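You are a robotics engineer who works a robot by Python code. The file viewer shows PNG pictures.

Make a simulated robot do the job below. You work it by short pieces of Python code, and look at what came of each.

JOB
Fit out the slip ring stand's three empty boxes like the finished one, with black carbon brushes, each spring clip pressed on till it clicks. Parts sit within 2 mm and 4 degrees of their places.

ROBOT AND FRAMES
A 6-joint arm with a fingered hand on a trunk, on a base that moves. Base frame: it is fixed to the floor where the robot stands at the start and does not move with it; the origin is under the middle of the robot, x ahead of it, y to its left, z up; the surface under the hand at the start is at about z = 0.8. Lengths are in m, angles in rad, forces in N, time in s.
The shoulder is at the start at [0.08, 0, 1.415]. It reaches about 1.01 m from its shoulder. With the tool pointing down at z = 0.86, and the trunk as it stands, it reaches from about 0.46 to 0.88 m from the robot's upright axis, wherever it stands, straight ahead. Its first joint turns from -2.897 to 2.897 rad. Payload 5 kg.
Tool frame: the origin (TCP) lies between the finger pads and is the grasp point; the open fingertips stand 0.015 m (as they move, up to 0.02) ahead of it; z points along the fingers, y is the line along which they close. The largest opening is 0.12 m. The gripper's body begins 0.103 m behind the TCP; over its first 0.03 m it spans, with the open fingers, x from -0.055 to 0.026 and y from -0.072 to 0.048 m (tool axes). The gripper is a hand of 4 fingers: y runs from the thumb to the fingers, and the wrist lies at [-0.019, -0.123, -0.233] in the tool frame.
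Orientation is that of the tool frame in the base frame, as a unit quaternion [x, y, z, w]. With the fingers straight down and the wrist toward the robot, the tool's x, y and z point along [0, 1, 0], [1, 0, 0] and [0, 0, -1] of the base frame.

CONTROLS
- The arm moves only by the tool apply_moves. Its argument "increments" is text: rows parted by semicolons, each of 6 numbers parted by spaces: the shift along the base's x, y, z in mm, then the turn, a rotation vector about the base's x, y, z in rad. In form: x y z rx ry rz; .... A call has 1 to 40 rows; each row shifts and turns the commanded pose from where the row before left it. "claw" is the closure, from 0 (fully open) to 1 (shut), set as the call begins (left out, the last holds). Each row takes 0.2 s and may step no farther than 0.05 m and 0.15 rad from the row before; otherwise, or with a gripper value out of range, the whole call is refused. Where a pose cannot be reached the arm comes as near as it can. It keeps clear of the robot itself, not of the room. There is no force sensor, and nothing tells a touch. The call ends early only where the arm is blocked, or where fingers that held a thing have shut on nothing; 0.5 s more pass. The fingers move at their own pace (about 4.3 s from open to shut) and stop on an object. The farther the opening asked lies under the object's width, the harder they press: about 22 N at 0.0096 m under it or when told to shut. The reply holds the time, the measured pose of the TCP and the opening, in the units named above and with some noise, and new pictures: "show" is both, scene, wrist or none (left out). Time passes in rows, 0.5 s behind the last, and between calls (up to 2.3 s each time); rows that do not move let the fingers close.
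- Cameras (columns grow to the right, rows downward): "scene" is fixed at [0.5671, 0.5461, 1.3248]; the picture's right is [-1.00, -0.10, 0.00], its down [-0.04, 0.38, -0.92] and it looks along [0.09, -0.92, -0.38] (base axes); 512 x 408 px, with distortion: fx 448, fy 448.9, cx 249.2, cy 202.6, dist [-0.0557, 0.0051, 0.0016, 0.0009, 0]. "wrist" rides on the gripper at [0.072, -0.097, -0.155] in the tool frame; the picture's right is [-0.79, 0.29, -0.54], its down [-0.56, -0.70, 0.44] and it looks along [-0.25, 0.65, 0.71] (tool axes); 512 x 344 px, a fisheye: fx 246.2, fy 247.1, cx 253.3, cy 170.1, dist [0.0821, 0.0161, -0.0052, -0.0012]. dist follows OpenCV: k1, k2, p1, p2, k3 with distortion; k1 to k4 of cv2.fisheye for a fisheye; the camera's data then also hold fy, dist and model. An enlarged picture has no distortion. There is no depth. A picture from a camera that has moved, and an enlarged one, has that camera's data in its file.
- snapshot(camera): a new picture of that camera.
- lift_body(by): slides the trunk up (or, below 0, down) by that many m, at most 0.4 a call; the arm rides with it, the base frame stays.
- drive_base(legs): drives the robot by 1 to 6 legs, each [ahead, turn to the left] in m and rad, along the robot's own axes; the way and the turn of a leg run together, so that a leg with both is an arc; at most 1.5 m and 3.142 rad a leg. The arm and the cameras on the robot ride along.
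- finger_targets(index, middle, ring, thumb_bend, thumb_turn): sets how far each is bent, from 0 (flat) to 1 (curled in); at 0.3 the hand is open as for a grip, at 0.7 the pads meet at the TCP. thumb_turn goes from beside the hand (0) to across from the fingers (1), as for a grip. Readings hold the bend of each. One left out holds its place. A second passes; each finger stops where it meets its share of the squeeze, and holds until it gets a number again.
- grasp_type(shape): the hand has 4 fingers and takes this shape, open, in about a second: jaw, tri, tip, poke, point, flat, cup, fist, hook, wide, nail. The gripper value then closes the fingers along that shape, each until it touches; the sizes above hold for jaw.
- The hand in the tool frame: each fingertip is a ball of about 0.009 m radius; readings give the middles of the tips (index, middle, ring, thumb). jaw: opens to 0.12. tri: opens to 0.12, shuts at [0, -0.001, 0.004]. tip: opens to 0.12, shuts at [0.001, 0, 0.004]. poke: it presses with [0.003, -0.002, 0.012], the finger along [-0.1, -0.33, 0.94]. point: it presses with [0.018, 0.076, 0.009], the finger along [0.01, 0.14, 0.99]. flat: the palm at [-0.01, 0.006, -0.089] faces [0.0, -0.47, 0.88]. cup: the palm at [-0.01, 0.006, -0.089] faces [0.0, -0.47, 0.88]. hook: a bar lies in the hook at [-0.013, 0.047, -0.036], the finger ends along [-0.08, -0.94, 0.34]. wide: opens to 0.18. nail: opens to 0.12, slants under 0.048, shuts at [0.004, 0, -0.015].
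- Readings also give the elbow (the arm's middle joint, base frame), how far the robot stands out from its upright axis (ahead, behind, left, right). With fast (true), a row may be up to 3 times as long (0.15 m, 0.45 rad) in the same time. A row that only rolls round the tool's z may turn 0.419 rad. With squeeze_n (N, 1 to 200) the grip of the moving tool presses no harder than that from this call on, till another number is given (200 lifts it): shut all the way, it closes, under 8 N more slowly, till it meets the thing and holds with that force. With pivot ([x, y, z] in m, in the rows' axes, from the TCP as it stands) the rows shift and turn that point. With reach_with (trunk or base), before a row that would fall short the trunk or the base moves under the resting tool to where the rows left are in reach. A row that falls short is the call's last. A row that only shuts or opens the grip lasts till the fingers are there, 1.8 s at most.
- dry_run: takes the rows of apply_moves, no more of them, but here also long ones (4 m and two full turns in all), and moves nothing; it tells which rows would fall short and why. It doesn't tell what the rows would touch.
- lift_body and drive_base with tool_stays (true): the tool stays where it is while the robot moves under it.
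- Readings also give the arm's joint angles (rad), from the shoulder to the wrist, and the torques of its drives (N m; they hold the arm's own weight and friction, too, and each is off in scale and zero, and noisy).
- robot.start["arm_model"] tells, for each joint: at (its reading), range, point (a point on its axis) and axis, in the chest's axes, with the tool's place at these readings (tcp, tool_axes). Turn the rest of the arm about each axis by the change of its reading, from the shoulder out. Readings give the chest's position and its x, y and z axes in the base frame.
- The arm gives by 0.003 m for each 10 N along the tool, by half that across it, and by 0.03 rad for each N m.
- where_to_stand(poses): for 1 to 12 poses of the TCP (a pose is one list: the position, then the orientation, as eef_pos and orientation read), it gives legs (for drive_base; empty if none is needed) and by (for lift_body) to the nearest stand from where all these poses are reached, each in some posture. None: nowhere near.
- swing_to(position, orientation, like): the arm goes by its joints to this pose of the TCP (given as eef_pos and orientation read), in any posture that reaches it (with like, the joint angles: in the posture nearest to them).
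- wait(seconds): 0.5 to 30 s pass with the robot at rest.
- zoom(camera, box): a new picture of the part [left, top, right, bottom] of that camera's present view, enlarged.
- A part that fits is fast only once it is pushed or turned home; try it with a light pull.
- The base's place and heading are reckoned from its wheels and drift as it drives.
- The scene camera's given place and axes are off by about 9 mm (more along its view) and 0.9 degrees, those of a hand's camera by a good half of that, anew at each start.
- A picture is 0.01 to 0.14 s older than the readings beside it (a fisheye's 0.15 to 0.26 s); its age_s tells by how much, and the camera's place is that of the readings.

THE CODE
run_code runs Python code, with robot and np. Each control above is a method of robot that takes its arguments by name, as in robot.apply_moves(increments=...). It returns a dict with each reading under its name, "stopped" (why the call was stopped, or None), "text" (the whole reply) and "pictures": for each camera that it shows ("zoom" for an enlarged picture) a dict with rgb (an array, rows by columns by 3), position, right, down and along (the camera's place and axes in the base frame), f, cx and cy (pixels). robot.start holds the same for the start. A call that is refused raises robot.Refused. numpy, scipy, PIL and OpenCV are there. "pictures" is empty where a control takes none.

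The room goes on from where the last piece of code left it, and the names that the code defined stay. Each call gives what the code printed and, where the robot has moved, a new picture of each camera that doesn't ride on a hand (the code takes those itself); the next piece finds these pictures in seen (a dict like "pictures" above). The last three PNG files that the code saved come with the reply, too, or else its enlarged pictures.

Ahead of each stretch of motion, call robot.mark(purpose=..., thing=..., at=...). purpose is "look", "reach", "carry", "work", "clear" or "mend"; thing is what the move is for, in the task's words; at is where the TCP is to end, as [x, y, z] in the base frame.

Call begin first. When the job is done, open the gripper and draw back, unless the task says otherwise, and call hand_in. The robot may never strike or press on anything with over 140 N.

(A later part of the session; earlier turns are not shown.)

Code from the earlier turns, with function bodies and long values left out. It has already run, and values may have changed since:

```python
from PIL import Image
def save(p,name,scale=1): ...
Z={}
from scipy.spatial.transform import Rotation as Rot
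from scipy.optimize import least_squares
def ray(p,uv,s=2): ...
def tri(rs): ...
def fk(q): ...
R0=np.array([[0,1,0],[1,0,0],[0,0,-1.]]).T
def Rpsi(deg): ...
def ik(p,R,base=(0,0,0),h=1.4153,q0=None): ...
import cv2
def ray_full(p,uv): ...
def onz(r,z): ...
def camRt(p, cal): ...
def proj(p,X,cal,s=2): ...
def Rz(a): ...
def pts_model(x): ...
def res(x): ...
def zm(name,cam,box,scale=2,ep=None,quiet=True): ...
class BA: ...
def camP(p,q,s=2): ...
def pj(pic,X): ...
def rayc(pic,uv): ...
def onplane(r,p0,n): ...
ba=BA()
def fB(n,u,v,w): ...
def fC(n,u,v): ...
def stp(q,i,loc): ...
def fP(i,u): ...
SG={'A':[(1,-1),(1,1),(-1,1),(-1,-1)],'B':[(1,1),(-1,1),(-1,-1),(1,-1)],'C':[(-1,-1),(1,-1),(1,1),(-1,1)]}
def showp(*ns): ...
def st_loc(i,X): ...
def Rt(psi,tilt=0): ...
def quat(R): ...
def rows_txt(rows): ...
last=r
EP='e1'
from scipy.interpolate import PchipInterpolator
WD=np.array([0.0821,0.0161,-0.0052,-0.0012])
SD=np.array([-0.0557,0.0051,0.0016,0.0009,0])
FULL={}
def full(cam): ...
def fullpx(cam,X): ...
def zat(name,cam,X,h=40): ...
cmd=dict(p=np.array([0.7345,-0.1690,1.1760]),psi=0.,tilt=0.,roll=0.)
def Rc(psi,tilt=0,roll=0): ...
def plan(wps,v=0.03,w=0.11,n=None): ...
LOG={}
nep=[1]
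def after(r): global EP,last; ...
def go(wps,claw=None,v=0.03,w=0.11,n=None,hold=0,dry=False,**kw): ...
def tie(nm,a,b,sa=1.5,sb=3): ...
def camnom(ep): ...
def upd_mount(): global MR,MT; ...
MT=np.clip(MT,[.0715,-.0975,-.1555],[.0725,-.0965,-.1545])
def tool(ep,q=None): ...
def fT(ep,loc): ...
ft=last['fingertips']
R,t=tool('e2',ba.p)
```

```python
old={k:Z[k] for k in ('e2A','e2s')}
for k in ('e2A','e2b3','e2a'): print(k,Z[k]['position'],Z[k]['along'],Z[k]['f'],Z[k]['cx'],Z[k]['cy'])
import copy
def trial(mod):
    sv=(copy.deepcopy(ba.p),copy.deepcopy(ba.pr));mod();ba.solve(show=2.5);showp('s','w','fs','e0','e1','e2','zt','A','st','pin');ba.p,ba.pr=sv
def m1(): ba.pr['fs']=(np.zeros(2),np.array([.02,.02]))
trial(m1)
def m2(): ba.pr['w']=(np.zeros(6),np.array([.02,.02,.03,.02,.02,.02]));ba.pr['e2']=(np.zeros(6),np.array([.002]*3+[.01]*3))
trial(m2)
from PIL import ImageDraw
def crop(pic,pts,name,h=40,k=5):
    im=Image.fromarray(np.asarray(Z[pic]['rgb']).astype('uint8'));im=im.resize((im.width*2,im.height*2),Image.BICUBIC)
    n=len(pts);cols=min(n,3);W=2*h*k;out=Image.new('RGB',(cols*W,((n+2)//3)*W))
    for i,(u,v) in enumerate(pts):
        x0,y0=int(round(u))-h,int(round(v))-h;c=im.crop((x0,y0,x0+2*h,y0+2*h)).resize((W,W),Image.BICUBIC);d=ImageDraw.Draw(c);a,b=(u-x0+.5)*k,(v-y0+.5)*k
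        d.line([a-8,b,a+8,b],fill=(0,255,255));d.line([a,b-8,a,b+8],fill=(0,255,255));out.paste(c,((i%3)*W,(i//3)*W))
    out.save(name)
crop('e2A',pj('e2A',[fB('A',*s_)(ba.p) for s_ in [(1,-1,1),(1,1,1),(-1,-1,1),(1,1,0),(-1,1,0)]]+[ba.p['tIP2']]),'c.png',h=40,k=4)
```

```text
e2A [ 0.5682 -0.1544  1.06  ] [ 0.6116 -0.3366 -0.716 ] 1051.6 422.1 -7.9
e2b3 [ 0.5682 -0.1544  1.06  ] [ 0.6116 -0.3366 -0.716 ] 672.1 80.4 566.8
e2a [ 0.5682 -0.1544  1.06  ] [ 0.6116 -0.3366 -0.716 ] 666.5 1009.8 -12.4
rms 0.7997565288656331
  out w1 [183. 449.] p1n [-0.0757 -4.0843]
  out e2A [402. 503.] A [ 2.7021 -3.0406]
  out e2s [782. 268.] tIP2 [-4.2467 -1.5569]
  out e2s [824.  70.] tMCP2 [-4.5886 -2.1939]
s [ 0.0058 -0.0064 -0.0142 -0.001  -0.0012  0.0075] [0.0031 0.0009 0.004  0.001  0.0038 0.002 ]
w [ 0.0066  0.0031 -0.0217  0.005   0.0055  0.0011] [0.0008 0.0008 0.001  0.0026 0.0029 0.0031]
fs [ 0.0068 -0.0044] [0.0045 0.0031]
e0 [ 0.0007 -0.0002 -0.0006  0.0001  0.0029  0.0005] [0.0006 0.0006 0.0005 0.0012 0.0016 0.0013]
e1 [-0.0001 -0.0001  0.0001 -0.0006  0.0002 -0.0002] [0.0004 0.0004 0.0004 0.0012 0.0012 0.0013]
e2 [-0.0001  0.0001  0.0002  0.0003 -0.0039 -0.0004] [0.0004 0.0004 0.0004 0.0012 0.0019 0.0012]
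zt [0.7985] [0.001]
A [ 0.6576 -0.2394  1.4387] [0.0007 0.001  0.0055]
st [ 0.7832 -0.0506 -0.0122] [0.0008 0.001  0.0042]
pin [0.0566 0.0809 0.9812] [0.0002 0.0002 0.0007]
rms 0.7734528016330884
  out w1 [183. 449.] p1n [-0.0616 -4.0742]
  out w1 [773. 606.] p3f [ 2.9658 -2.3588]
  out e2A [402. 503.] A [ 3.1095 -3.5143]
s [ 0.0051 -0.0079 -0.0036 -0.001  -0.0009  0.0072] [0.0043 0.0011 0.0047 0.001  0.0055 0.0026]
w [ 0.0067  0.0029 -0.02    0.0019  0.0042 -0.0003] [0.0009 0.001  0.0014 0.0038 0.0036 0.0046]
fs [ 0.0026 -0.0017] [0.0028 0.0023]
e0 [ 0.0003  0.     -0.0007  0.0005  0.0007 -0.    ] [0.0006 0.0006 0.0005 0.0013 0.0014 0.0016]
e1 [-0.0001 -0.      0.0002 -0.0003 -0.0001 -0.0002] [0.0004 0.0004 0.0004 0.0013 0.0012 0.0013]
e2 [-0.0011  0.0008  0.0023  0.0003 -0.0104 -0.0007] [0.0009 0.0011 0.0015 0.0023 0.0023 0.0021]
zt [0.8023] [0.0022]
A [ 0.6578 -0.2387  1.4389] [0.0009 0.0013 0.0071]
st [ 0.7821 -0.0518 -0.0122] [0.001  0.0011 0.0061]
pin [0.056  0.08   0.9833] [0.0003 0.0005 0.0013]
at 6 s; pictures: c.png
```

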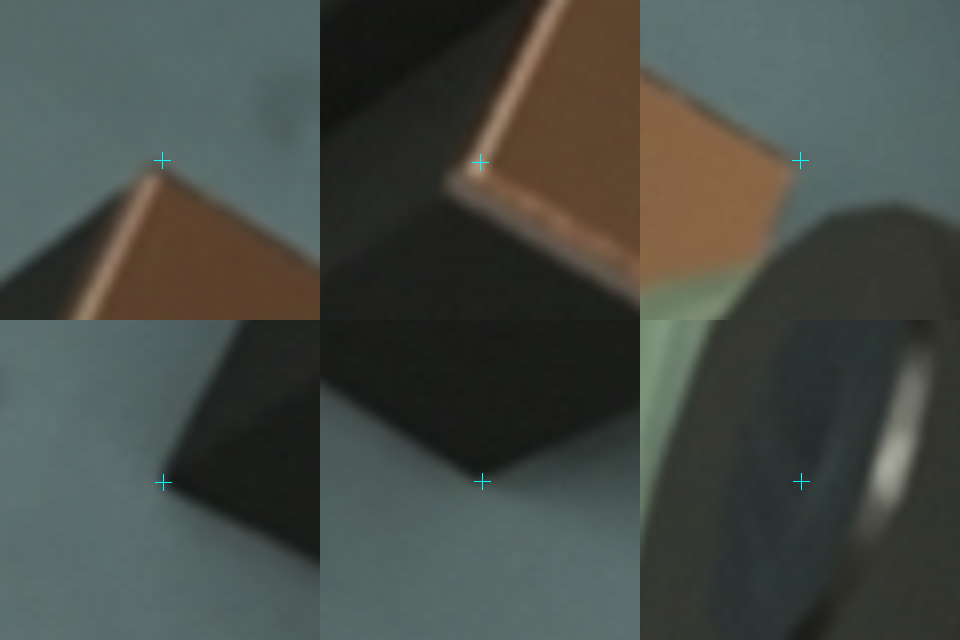

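```python
u,v=fullpx('wrist',[.658,-.236,.85]);bx=[u-55,v-55,u+55,v+55]
a=zm('t0','wrist',bx)
r=robot.wait(seconds=0.5);after(r)
b=zm('t1','wrist',bx)
print(a['position'],b['position'],a['along'],b['along'],a['right'],b['right'])
def g(p): return cv2.cvtColor(np.asarray(p['rgb']).astype('uint8'),cv2.COLOR_RGB2GRAY)
pts=cv2.goodFeaturesToTrack(g(a),12,0.05,40);p2,stt,_=cv2.calcOpticalFlowPyrLK(g(a),g(b),pts,None)
print(np.c_[pts[:,0]*2,(p2-pts)[:,0]*2])
crop('t1',pj('t0',[fB('A',*s_)(ba.p) for s_ in [(1,-1,1),(1,1,1),(-1,-1,1),(1,1,0),(-1,1,0)]]+[ba.p['tIP2']]),'c.png',h=40,k=4)
import os;os.remove('t0.png');os.remove('t1.png')
```

```text
e3 t 6.5 stopped None eef [0.6547, -0.2366, 0.9055] cmd [ 0.654 -0.236  0.905] dR [ 0.0002  0.0028 -0.0029] w 0.0352
   tips [[0.0108, 0.0267, 0.0056], [-0.0122, 0.0275, 0.0044], [0.0002, -0.0278, 0.0041]] bend [0.58, 0.58, 0.95, 0.58, 1.0]
    joint angles: [0.529, 0.278, 0.0, 1.716, 0.237, -1.391, -0.367] | joint torques: [-1.02, 20.22, -1.84, 7.52, 0.56, 1.21, -0.05] | trunk travel left (down, up): [-0.694, 0.146] | chest position: [0.0409, -0.0001, 1.4144]
[ 0.5682 -0.1544  1.06  ] [ 0.5681 -0.1542  1.0602] [ 0.6116 -0.3366 -0.716 ] [ 0.6122 -0.3373 -0.7152] [ 0.1816 -0.821   0.5412] [ 0.1812 -0.8205  0.5421]
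[[ 374.      180.        8.2184  -17.914 ]
 [ 350.      488.        9.5709  -17.6852]
 [ 248.      122.        7.1644  -18.8381]
 [ 122.       62.        5.9577  -19.8494]
 [  40.       30.     -130.5355  -60.7279]
 [ 746.        8.        0.1126   -0.1809]
 [ 682.      630.       -0.0248    0.1281]
 [ 938.      198.        0.0195   -0.1694]
 [ 608.      702.        0.2523    0.1616]
 [ 896.      820.       -0.021    -0.0418]
 [ 770.      514.       -0.5107    0.0216]
 [ 474.      364.       11.4457  -19.5072]]
at 7 s; pictures: scene, c.png
```

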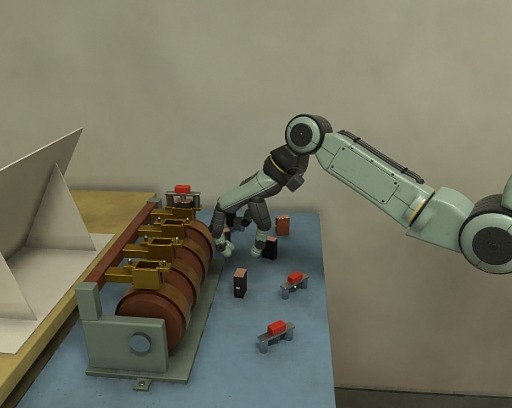

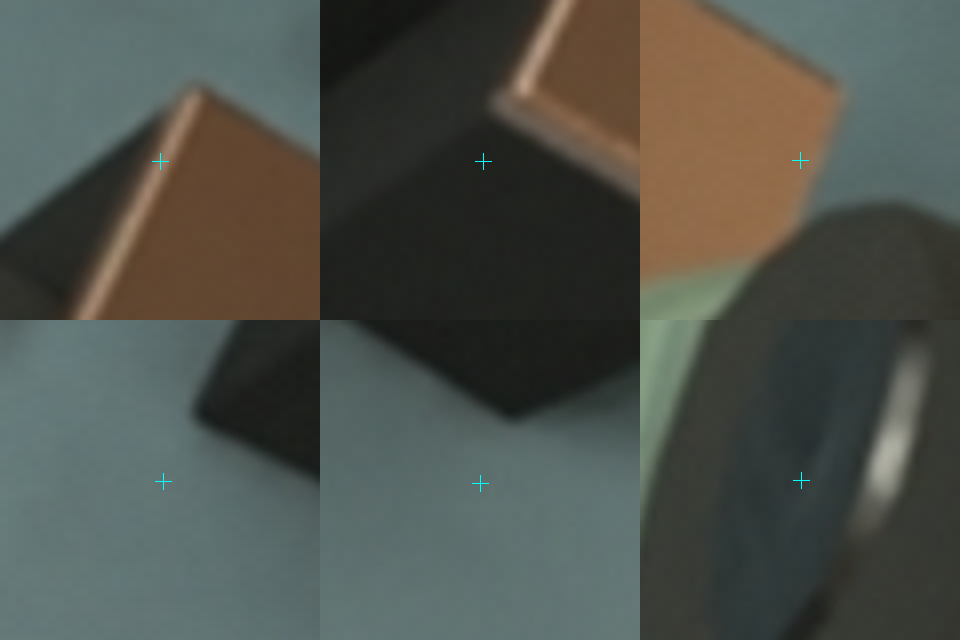

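```python
def up(pic): return cv2.resize(np.asarray(Z[pic]['rgb']).astype('uint8'),None,fx=2,fy=2,interpolation=cv2.INTER_CUBIC)
def K2(p): return np.array([[p['f']*2,0,p['cx']*2+.5],[0,p['f']*2,p['cy']*2+.5],[0,0,1]])
def track(o,n,uv,h=28,sr=60,guess=None):
    H=K2(Z[n])@np.linalg.inv(K2(Z[o]));B=up(n);A=cv2.warpPerspective(up(o),H,(B.shape[1],B.shape[0]),flags=cv2.INTER_CUBIC);c=(H@np.r_[uv,1])[:2]
    g_=c if guess is None else np.array(guess,float)
    T_=cv2.getRectSubPix(A,(2*h+1,2*h+1),tuple(map(float,c)));S_=cv2.getRectSubPix(B,(2*(h+sr)+1,)*2,tuple(map(float,g_)))
    m=cv2.matchTemplate(S_,T_,cv2.TM_CCOEFF_NORMED);j,i=np.unravel_index(m[1:-1,1:-1].argmax(),m[1:-1,1:-1].shape);i+=1;j+=1
    gx=(m[j,i+1]-m[j,i-1])/2;gy=(m[j+1,i]-m[j-1,i])/2;Hh=np.array([[m[j,i+1]-2*m[j,i]+m[j,i-1],(m[j+1,i+1]-m[j+1,i-1]-m[j-1,i+1]+m[j-1,i-1])/4],[0,m[j+1,i]-2*m[j,i]+m[j-1,i]]]);Hh[1,0]=Hh[0,1]
    return g_+[i-sr,j-sr]-np.clip(np.linalg.solve(Hh,[gx,gy]),-1,1),m[j,i]
for o,n,cam,X,h in [('e2A','e3A','wrist',[.658,-.236,.85],55),('e2s','e3s','scene',[.665,-.236,.89],45),('e2b3','e3b3','wrist',stp(ba.p,3,[0,-0.02,.98]),75),('e2b1','e3b1','wrist',stp(ba.p,1,[0,-.04,.98]),65),('e2a','e3a','wrist',[.579,-.087,.83],45)]:
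    zat(n,cam,X,h);os.remove(n+'.png')
    for k,ob in enumerate(ba.o):
        if ob[0]==o:
            uv,sc_=track(o,n,ob[1]);ba.o[k]=(n,uv)+ob[2:];print(n,ob[4],uv.round(1),round(float(sc_),3))
tips_=[o for o in ba.o if o[4]=='tip'];ba.o=[o for o in ba.o if o[4]!='tip']
for o,i in zip(tips_,(0,1,3,0,1)): ba.add(o[0],o[1],fT('e3',ft[i]),o[3],'tip')
print(upd_mount());MT=np.clip(MT,[.0715,-.0975,-.1555],[.0725,-.0965,-.1545])
ba.solve(show=2.2);showp('s','w','fs','e0','e1','e3','zt','bd','cd','pin','st',*'ABCabc');print(tool('e3',ba.p))
```

```text
e3A A [494.5 344.7] 0.994
e3A A [424.5 485. ] 0.993
e3A A [699.1 491.7] 0.823
e3A A [271.5 589.7] 0.999
e3A A [473.1 702.7] 0.998
e3A tIP2 [662.7 631. ] 0.995
e3A tMCP2 [867.1 571.6] 0.978
e3A tip [767.3 129. ] 0.981
e3A tip [927.2 239.7] 0.994
e3s tIP2 [786.8 286.4] 0.942
e3s tMCP2 [828.9  88.6] 0.887
e3s tip [409.6 375.2] 0.993
e3s tip [443.8 309.9] 0.984
e3s tip [729.5 376.3] 0.984
e3b3  [398.5 421.1] 0.965
e3b3  [369.5 579.6] 0.996
e3b1  [875.3 132.3] 0.961
e3b1  [758.  263.3] 0.998
e3a a [602.7 193.3] 0.998
e3a a [425.9 223.1] 0.997
e3a a [479.  805.5] 0.996
e3a a [671.6 736.7] 0.998
[[ 0.0698 -0.0973 -0.1544]
 [ 0.0711 -0.0968 -0.1559]
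 [ 0.0697 -0.0973 -0.1546]]
rms 0.9115633665845633
  out w1 [183. 449.] p1n [ 0.3979 -4.118 ]
  out w1 [773. 606.] p3f [ 2.6687 -2.4211]
  out e3A [699.1276 491.6888] A [  5.0731 -13.9354]
s [ 0.0037 -0.007  -0.0046 -0.0011  0.0008  0.009 ] [0.0029 0.0008 0.0027 0.0009 0.0035 0.002 ]
w [ 0.0058  0.003  -0.018   0.0013  0.0047  0.0015] [0.0007 0.0007 0.0009 0.0024 0.0027 0.0029]
fs [ 0.0031 -0.0048] [0.0028 0.0025]
e0 [-0.0003  0.0001 -0.0002  0.     -0.0005  0.0001] [0.0005 0.0006 0.0004 0.0012 0.0011 0.0012]
e1 [-0.0001 -0.0001  0.0003 -0.0006 -0.0003 -0.0002] [0.0004 0.0004 0.0004 0.0012 0.0012 0.0013]
e3 [ 0.0001 -0.      0.0001  0.0004  0.0003 -0.0001] [0.0004 0.0004 0.0004 0.0012 0.0012 0.0012]
zt [0.8012] [0.0009]
bd [0.0316 0.0195 0.051 ] [0.0001 0.0001 0.0002]
cd [0.0713 0.0153 0.0282] [0.0002 0.0001 0.0003]
pin [0.056  0.08   0.9826] [0.0002 0.0002 0.0006]
st [ 0.7826 -0.0517 -0.0143] [0.0008 0.0009 0.004 ]
A [ 0.6579 -0.2386  1.4326] [0.0006 0.0009 0.0056]
B [ 0.6055 -0.3959 -0.4069] [0.001  0.0012 0.0076]
C [ 0.7221 -0.4303  3.6114] [0.0011 0.0012 0.0094]
a [ 0.5779 -0.0879  0.6962] [0.0007 0.001  0.0044]
b [ 0.5457 -0.2531  0.8023] [0.0007 0.0011 0.0051]
c [ 0.7103 -0.5212  0.5606] [0.0014 0.0015 0.0077]
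(array([[ 0.136 ,  0.9907, -0.0023],
       [ 0.9907, -0.136 , -0.0002],
       [-0.0006, -0.0022, -1.    ]]), array([ 0.6543, -0.2383,  0.9051]))
at 7 s; pictures: 055_zoom.png, 056_zoom.png, 057_zoom.png
```

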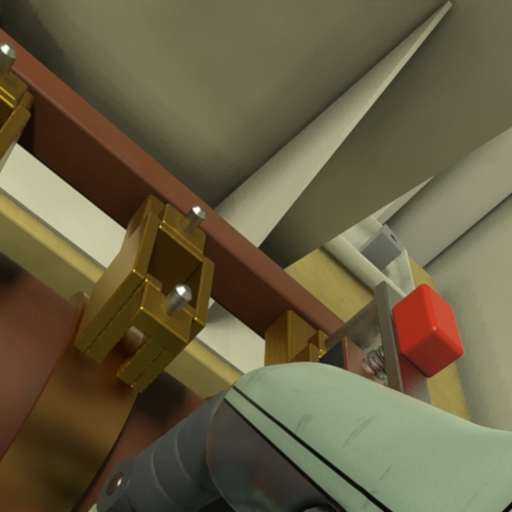

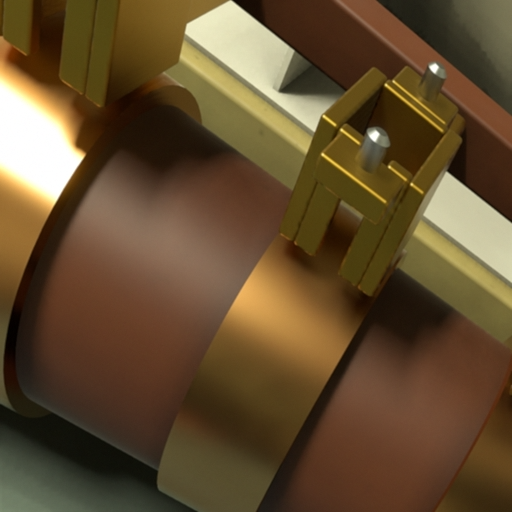

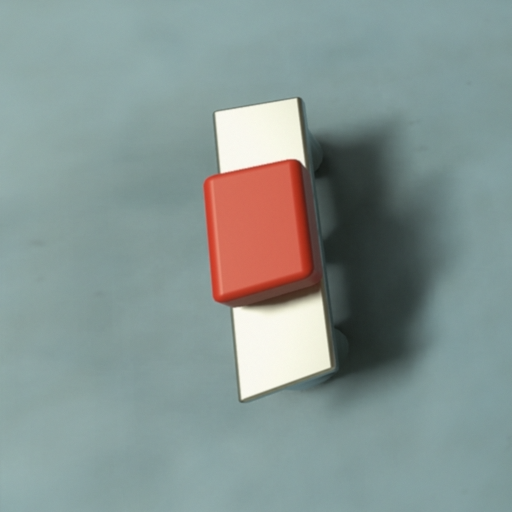

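```python
ba.o=[o for o in ba.o if not(o[0]=='e3A' and abs(o[1][0]-699.1)<1)]
ba.solve()
def zm(name,cam,box,scale=2,ep=None,quiet=True):
    r=robot.zoom(camera=cam,box=[float(b) for b in box]); p=r['pictures']['zoom']; p['cam']=cam; p['ep']=ep or EP; Z[name]=p; save(p,name+'.png',scale); return p
R,t=tool(EP,ba.p)
tgt=np.r_[ba.p['A'][:2]+[0.0003,0.0006],ba.p['zt'][0]+ba.p['bd'][2]-0.0005]
d=tgt-t;print(d)
p1=cmd['p']+d
go([np.r_[p1+[-0.0005,0,0.022],-7.8],np.r_[p1,-7.8]],claw=0.76,v=0.012,hold=2)
zat(EP+'A','wrist',tgt-[0,0,.015],50);zat(EP+'s','scene',tgt+[.01,0,0],45)
```

```text
rms 0.6315648395988483
[ 0.0039  0.0003 -0.0533]
e4 t 8.4 stopped None eef [0.6587, -0.2373, 0.852] cmd [ 0.6579 -0.2357  0.8517] dR [ 0.0002  0.0028 -0.0011] w 0.0306
   tips [[0.0114, 0.0224, 0.0038], [-0.0112, 0.0237, 0.0049], [0.0004, -0.0241, 0.0032]] bend [0.61, 0.61, 0.95, 0.6, 1.0]
    joint angles: [0.524, 0.255, 0.0, 1.59, 0.243, -1.246, -0.396] | joint torques: [-0.27, 19.03, -1.79, 7.65, 0.49, 1.29, -0.05] | joints allow a turn about the tool's z of: [2.618, -1.745] | trunk travel left (down, up): [-0.694, 0.146] | chest position: [0.0409, 0.0, 1.4144]
at 8 s; pictures: scene, e4A.png, e4s.png
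```

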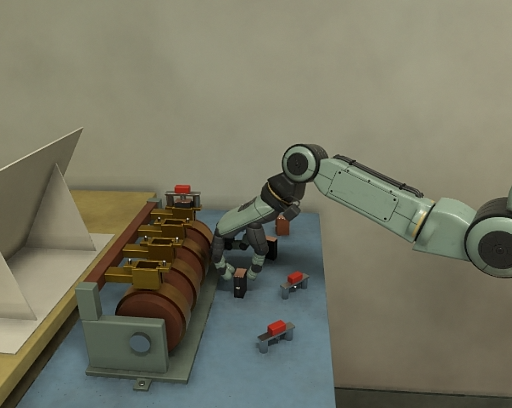

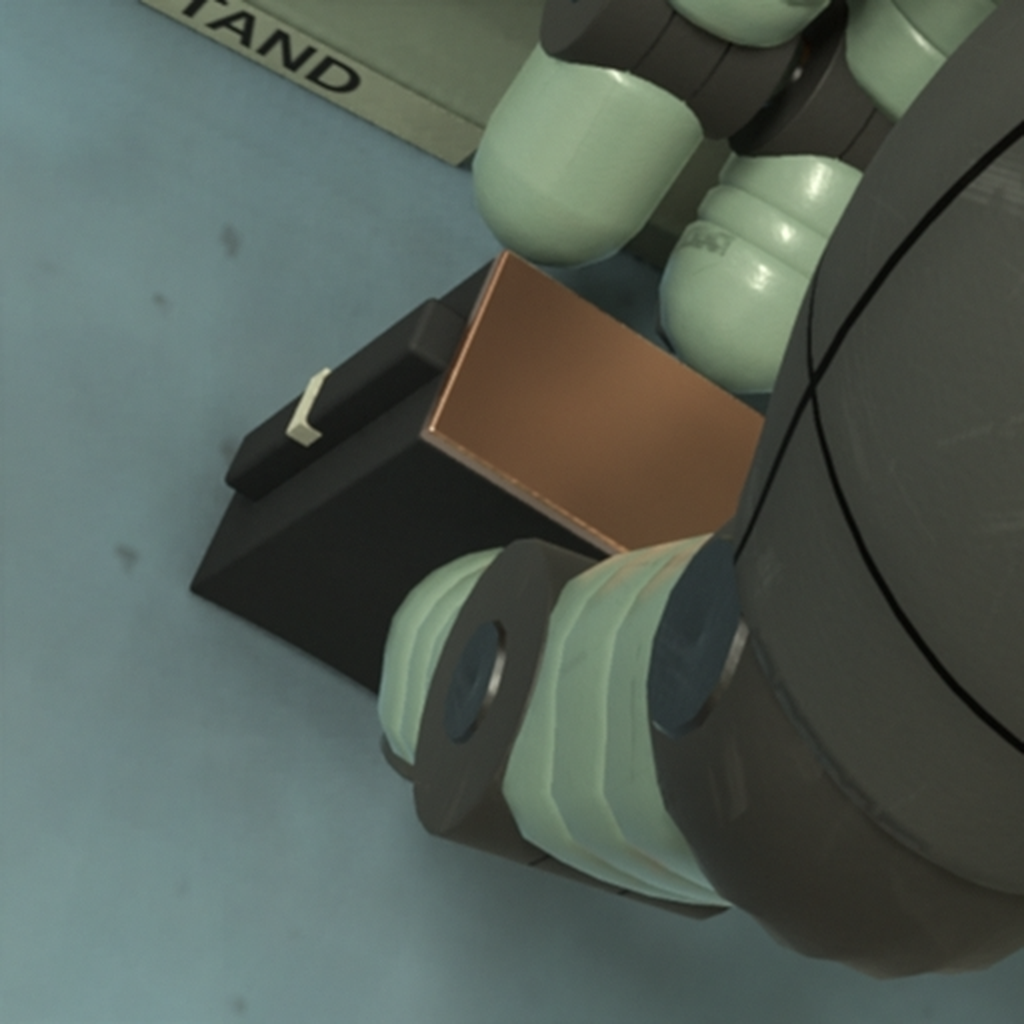

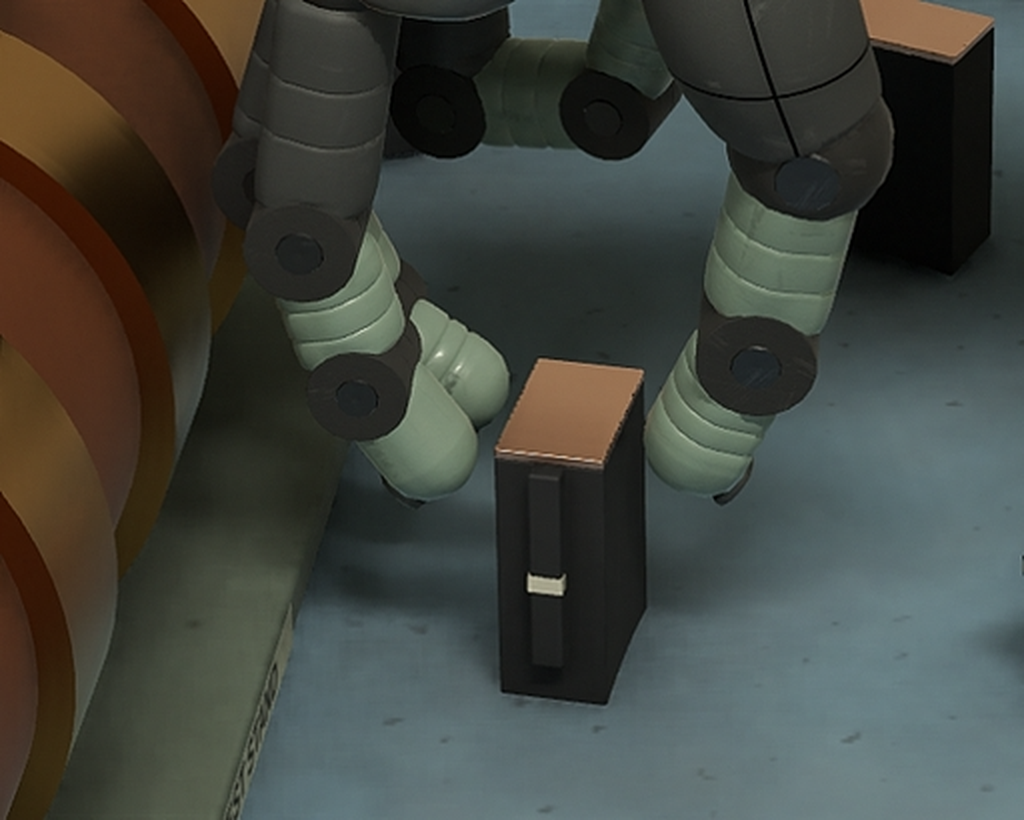

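```python
for s_,uv in [((1,-1,1),(506,250)),((1,1,1),(428,431)),((1,1,0),(190,589))]: ba.add('e4A',uv,fB('A',*s_),1.5,'A')
tie('tIP4',('e4s',(756,367)),('e4A',(472,681)));tie('tMCP4',('e4s',(808,182)),('e4A',(694,637)))
ft=last['fingertips']
for i,uv in [(0,(427,449)),(1,(460,380)),(3,(697,443))]: ba.add('e4s',uv,fT('e4',ft[i]),5,'tip')
for i,uv in [(0,(563,179)),(1,(748,306))]: ba.add('e4A',uv,fT('e4',ft[i]),7,'tip')
def grip(claw,n=1,**kw):
    r=robot.apply_moves(increments=rows_txt([np.zeros(6)]*n),claw=claw,**kw);after(r);return r
grip(1.0,n=2,squeeze_n=12)
zat(EP+'A','wrist',tgt-[0,0,.015],50);zat(EP+'s','scene',tgt+[.01,0,0],45)
```

```text
e5 t 10.1 stopped None eef [0.6586, -0.2374, 0.8517] cmd [ 0.6579 -0.2357  0.8517] dR [ 0.0002  0.0028 -0.0011] w 0.0183
   tips [[0.0122, 0.0161, 0.0036], [-0.0119, 0.0157, 0.0036], [0.0002, -0.0185, 0.0028]] bend [0.65, 0.66, 0.99, 0.64, 1.0]
    joint angles: [0.524, 0.255, 0.0, 1.588, 0.243, -1.244, -0.396] | joint torques: [-0.21, 20.36, -1.97, 7.4, 0.51, 1.16, -0.14] | joints allow a turn about the tool's z of: [2.618, -1.745] | trunk travel left (down, up): [-0.694, 0.146] | chest position: [0.0409, 0.0, 1.4144]
at 10 s; pictures: scene, e5A.png, e5s.png
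```

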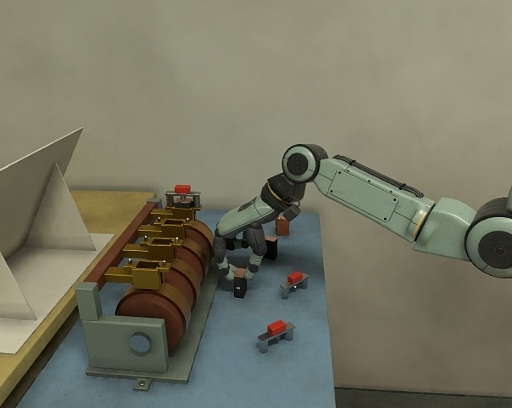

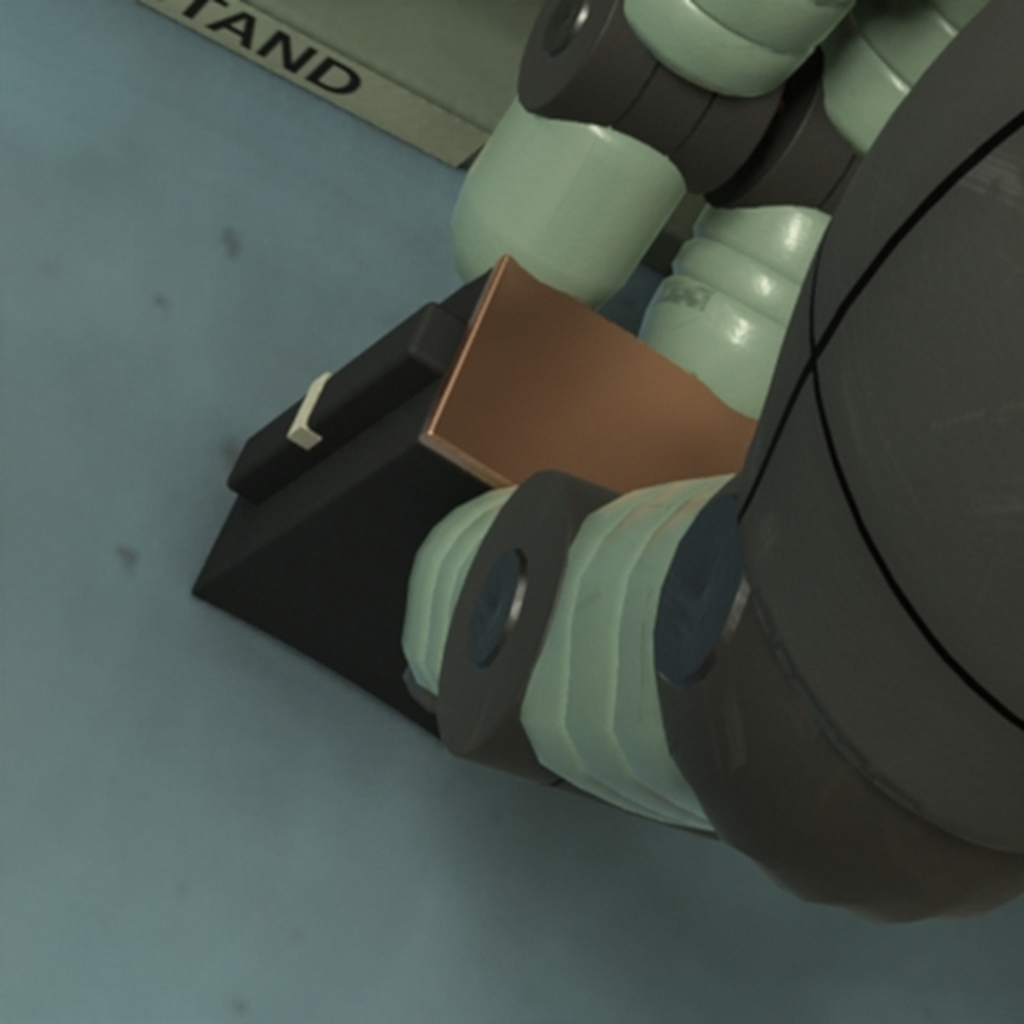

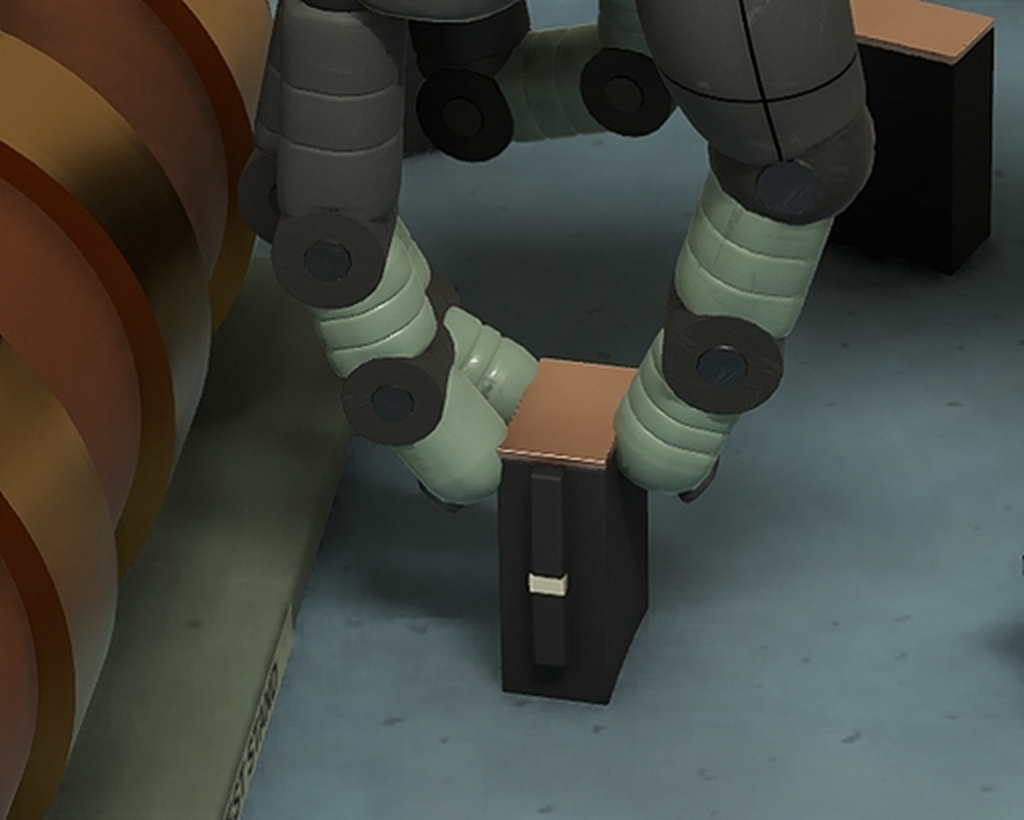

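```python
ba.solve();showp('s','w','e3','e4','st','pin')
b1=stp(ba.p,1,[0,0,0]);psi=90+np.degrees(ba.p['st'][2])
robot.mark(purpose='carry',thing='black carbon brush',at=[float(b1[0]),float(b1[1]),0.989])
r=go([[0.655,-0.235,0.95,-7.8],[0.668,-0.215,1.04,8],[0.745,-0.115,1.052,58],[b1[0]-.001,b1[1],1.047,psi-1],[b1[0]-.001,b1[1]+.001,1.037,psi]],v=0.025,w=0.11,hold=3)
if r:
    zat(EP+'w','wrist',b1+[0,0,1.0],60);zat(EP+'s','scene',b1+[0,0,1.0],42)
```

```text
rms 0.6265512837808421
s [ 0.0049 -0.0069 -0.0055 -0.0012 -0.001   0.0085] [0.0029 0.0008 0.0026 0.0008 0.0035 0.0019]
w [ 0.0058  0.003  -0.0181  0.0021  0.0033  0.0009] [0.0006 0.0006 0.0008 0.0023 0.0026 0.0028]
e3 [ 0.0002  0.     -0.0001  0.0004  0.     -0.0001] [0.0003 0.0003 0.0003 0.0011 0.0011 0.0011]
e4 [-0.0003 -0.0001  0.0002  0.0001  0.0012 -0.0005] [0.0004 0.0003 0.0004 0.0013 0.0013 0.0015]
st [ 0.7826 -0.0512 -0.0128] [0.0007 0.0007 0.0039]
pin [0.056  0.08   0.9824] [0.0002 0.0002 0.0005]
e6 t 11.6 stopped stopped in row 6: the held thing left the tool; the commanded pose is now the measured one eef [0.6559, -0.2339, 0.9575] cmd [ 0.7816 -0.0502  1.037 ] dR [-0.0023 -0.0022 -1.6953] w 0.0003
   tips [[0.011, 0.0114, 0.0047], [-0.0112, 0.0082, 0.0055], [0.0, -0.0106, 0.0047]] bend [0.68, 0.7, 0.95, 0.7, 1.0]
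    joint angles: [0.522, 0.321, 0.0, 1.81, 0.229, -1.524, -0.328] | joint torques: [0.43, 20.8, -1.3, 6.27, 0.48, 1.17, -0.08] | joints allow a turn about the tool's z of: [1.745, -1.396] | trunk travel left (down, up): [-0.694, 0.146] | chest position: [0.0409, 0.0, 1.4144] | stopped in row 6: the held thing left the tool; the commanded pose is now the measured one
at 12 s; pictures: scene, e6w.png, e6s.png
```

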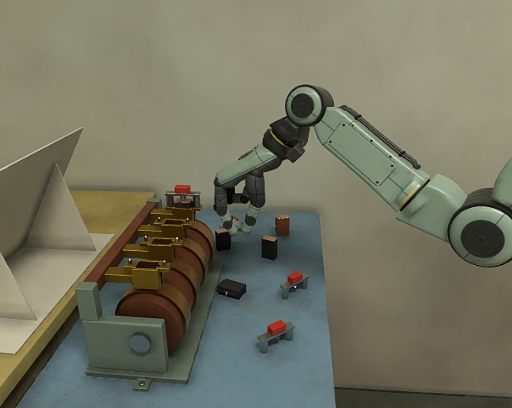

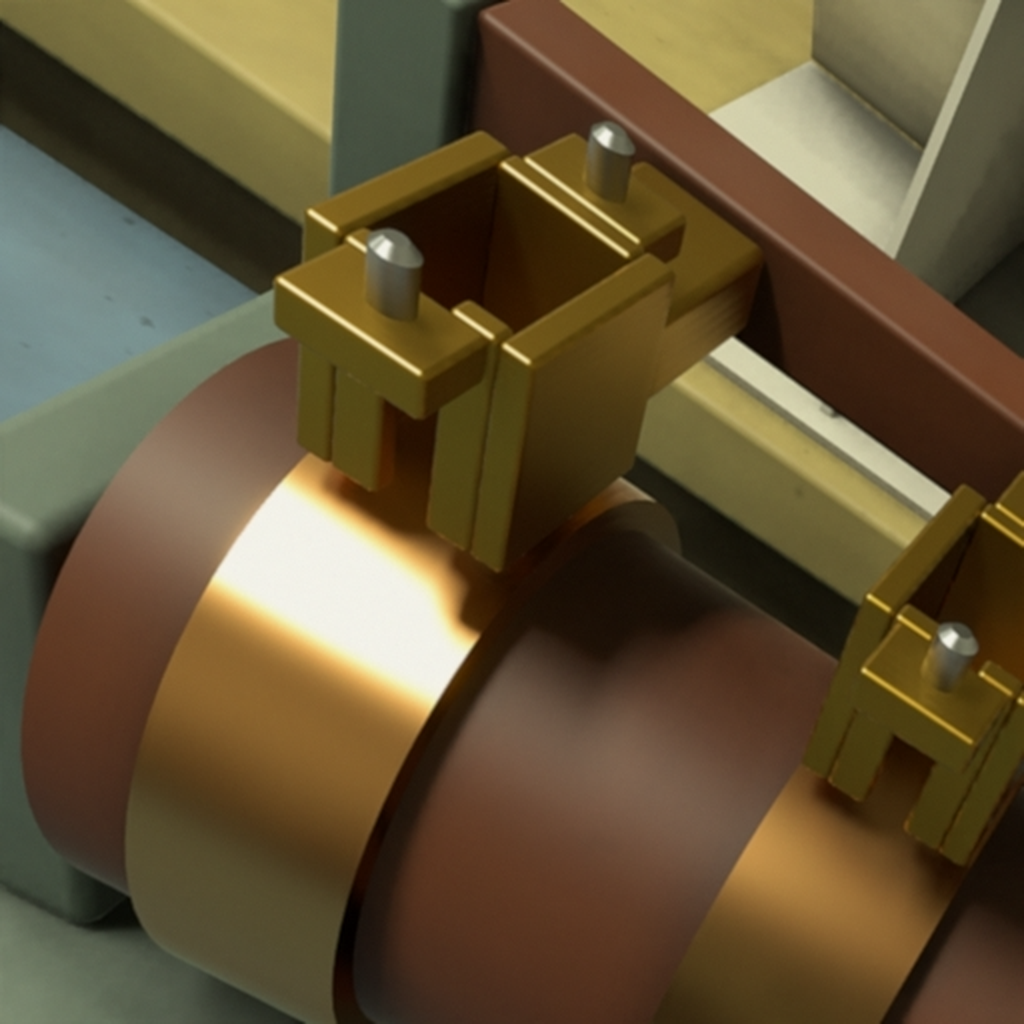

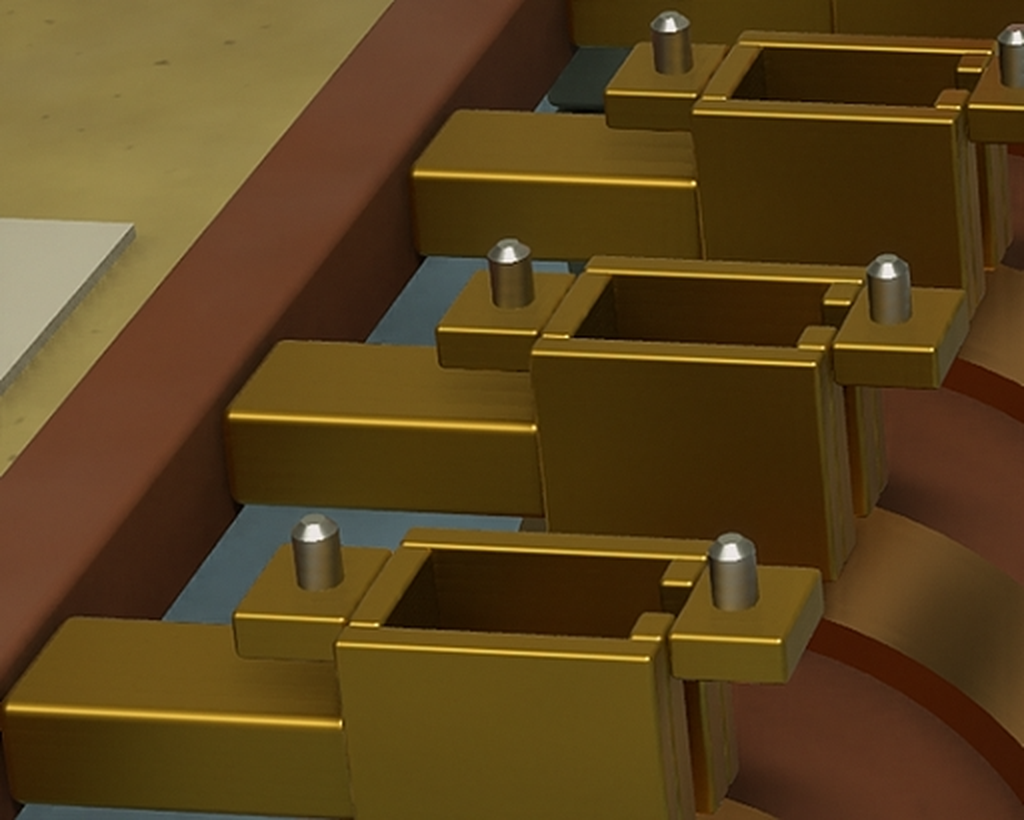

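```python
def sync():
    R,t=tool(EP);e=Rot.from_matrix(Rot.from_quat(last['orientation']).as_matrix()@R0.T).as_euler('ZYX',degrees=True)
    f=lambda x:Rot.from_matrix(Rc(*x)@Rot.from_quat(last['orientation']).as_matrix().T).as_rotvec()
    x=least_squares(f,[e[0],0,0]).x;cmd.update(p=np.array(last['eef_pos']),psi=x[0],tilt=x[1],roll=x[2]);print('sync',cmd)
sync()
r=robot.wait(seconds=0.5);after(r)
XA=np.array([0.675,-0.225,0.81])
zat(EP+'A','wrist',XA,45);zat(EP+'s','scene',XA,35);zat(EP+'h','scene',cmd['p']+[0,0,.02],42)
```

```text
sync {'p': array([ 0.6559, -0.2339,  0.9575]), 'psi': np.float64(-7.865287350805353), 'tilt': np.float64(-0.16166190905863131), 'roll': np.float64(-0.011113517939891012)}
e7 t 12.1 stopped None eef [0.6559, -0.234, 0.9576] cmd [ 0.6559 -0.2339  0.9575] dR [ 0.003   0.0026 -0.    ] w 0.0
   tips [[0.0109, 0.0058, 0.0051], [-0.0119, 0.0041, 0.0042], [0.0002, -0.0049, 0.003]] bend [0.7, 0.71, 0.97, 0.7, 1.0]
    joint angles: [0.524, 0.323, 0.0, 1.808, 0.23, -1.525, -0.328] | joint torques: [-0.68, 21.34, -2.28, 6.11, 0.53, 1.2, -0.14] | trunk travel left (down, up): [-0.694, 0.146] | chest position: [0.0409, 0.0, 1.4144]
at 12 s; pictures: scene, e7A.png, e7s.png, e7h.png
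```

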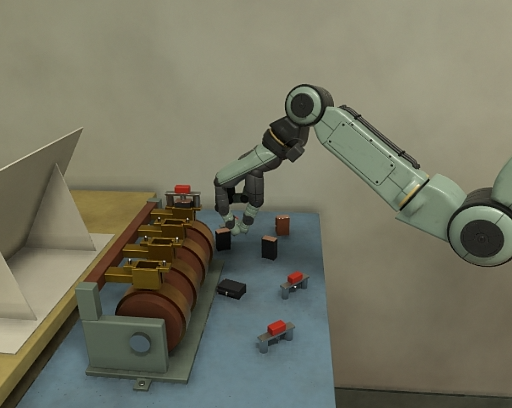

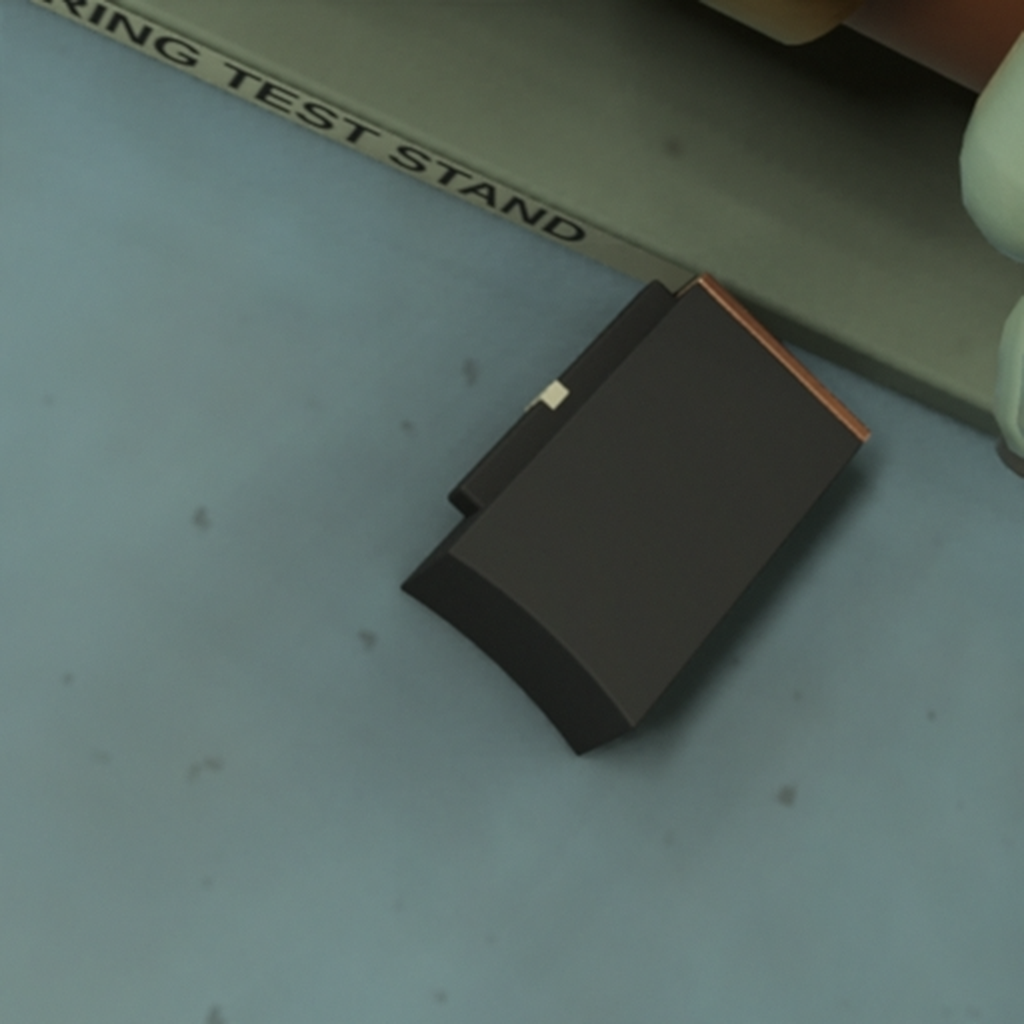

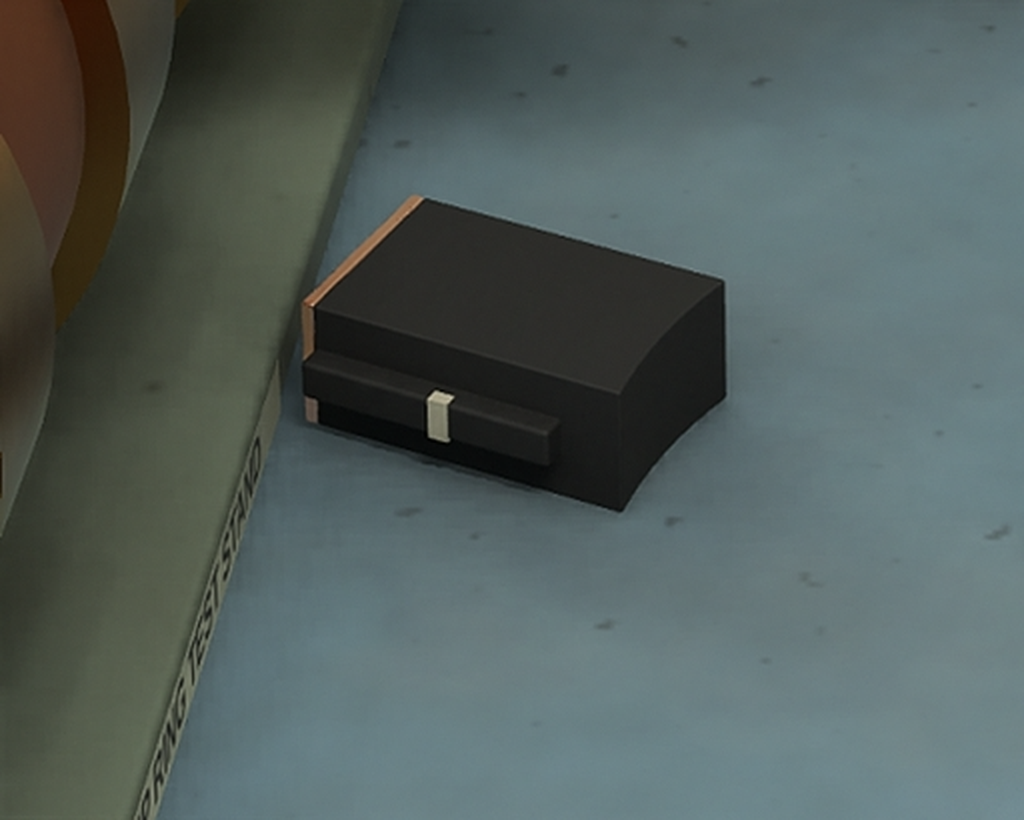

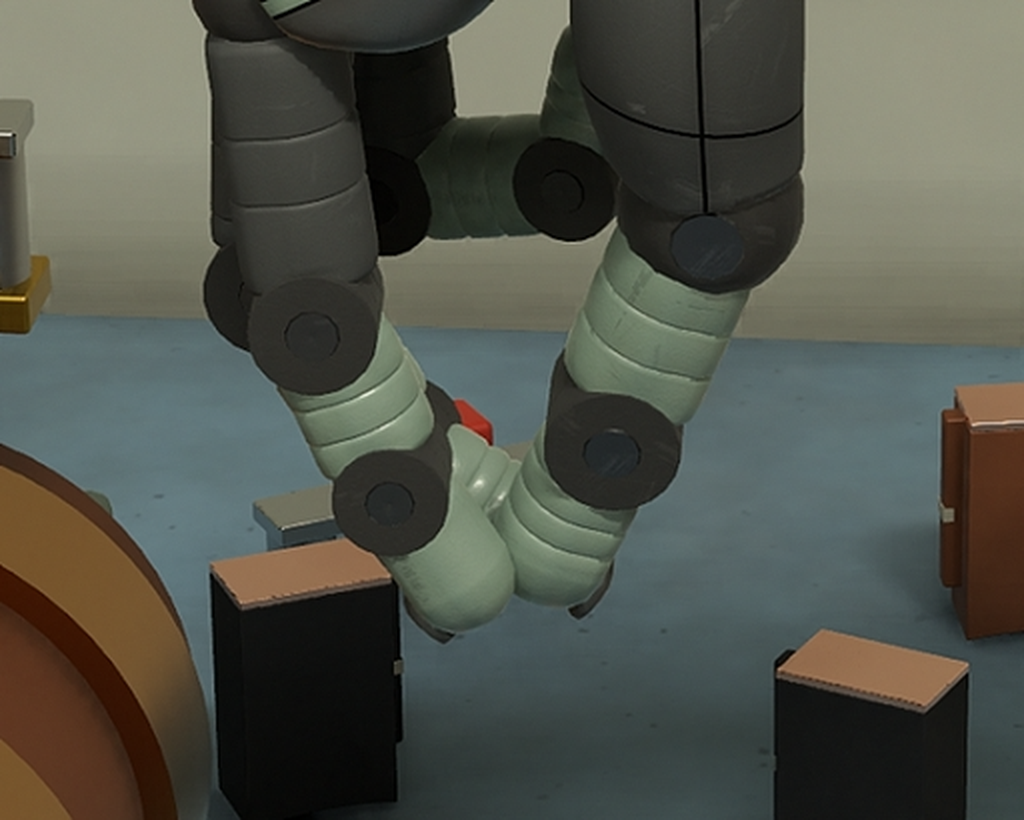

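```python
def go(wps,claw=None,v=0.03,w=0.11,n=None,hold=0,dry=False,**kw):
    rows,Q=plan(wps,v,w,n);rows+= [np.zeros(6)]*hold
    t=robot.dry_run(increments=rows_txt(rows))['text']
    if dry or not t.startswith('every row'): print(len(rows),t);print(Q.round(3));return None
    if claw is not None: kw['claw']=claw
    r=robot.apply_moves(increments=rows_txt(rows),**kw)
    cmd.update(p=Q[-1,:3].copy(),psi=Q[-1,3],tilt=Q[-1,4],roll=Q[-1,5]);after(r)
    if r['stopped']: sync()
    return r
zat('e7b1','wrist',stp(ba.p,1,[0,-.04,.98]),65);zat('e7b3','wrist',stp(ba.p,3,[0,.04,.98]),60)
print(pj('e7b1',[fP(i,u)(ba.p) for i in (1,2) for u in (1,-1)]),pj('e7b3',[fP(i,u)(ba.p) for i in (2,3) for u in (1,-1)]))
Cp=np.r_[ba.p['C'][:2],0.845];psi=np.degrees(ba.p['C'][2])-270
robot.mark(purpose='reach',thing='black carbon brush',at=[float(v) for v in Cp])
r=go([[0.665,-0.35,0.945,-35,4],[Cp[0]-.004,Cp[1]+.003,0.908,psi+1,8],[Cp[0],Cp[1],0.884,psi,8]],claw=0.72,v=0.022,hold=3)
if r: zat(EP+'w','wrist',Cp,55)
```

```text
[[414.4241 127.5909]
 [201.9992 243.9823]
 [865.3733 462.1336]
 [751.1478 617.8807]] [[348.2659 281.3793]
 [206.5343 474.6311]
 [801.1249 617.339 ]
 [739.4671 837.4886]]
e8 t 15.6 stopped None eef [0.7218, -0.4297, 0.8829] cmd [ 0.7228 -0.4297  0.884 ] dR [0.0032 0.0003 0.005 ] w 0.0304
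   tips [[0.0119, 0.0255, 0.0051], [-0.0119, 0.0252, 0.005], [-0.0002, -0.0277, 0.0039]] bend [0.58, 0.59, 0.95, 0.6, 1.0]
    joint angles: [0.604, 0.607, 0.0, 1.1, -0.208, -1.082, 0.574] | joint torques: [-0.19, 28.26, -1.39, 7.51, -0.49, 1.38, -0.2] | joints allow a turn about the tool's z of: [0.873, -1.396] | trunk travel left (down, up): [-0.694, 0.146] | chest position: [0.041, -0.0001, 1.4144]
at 16 s; pictures: scene, e7b1.png, e7b3.png, e8w.png
```

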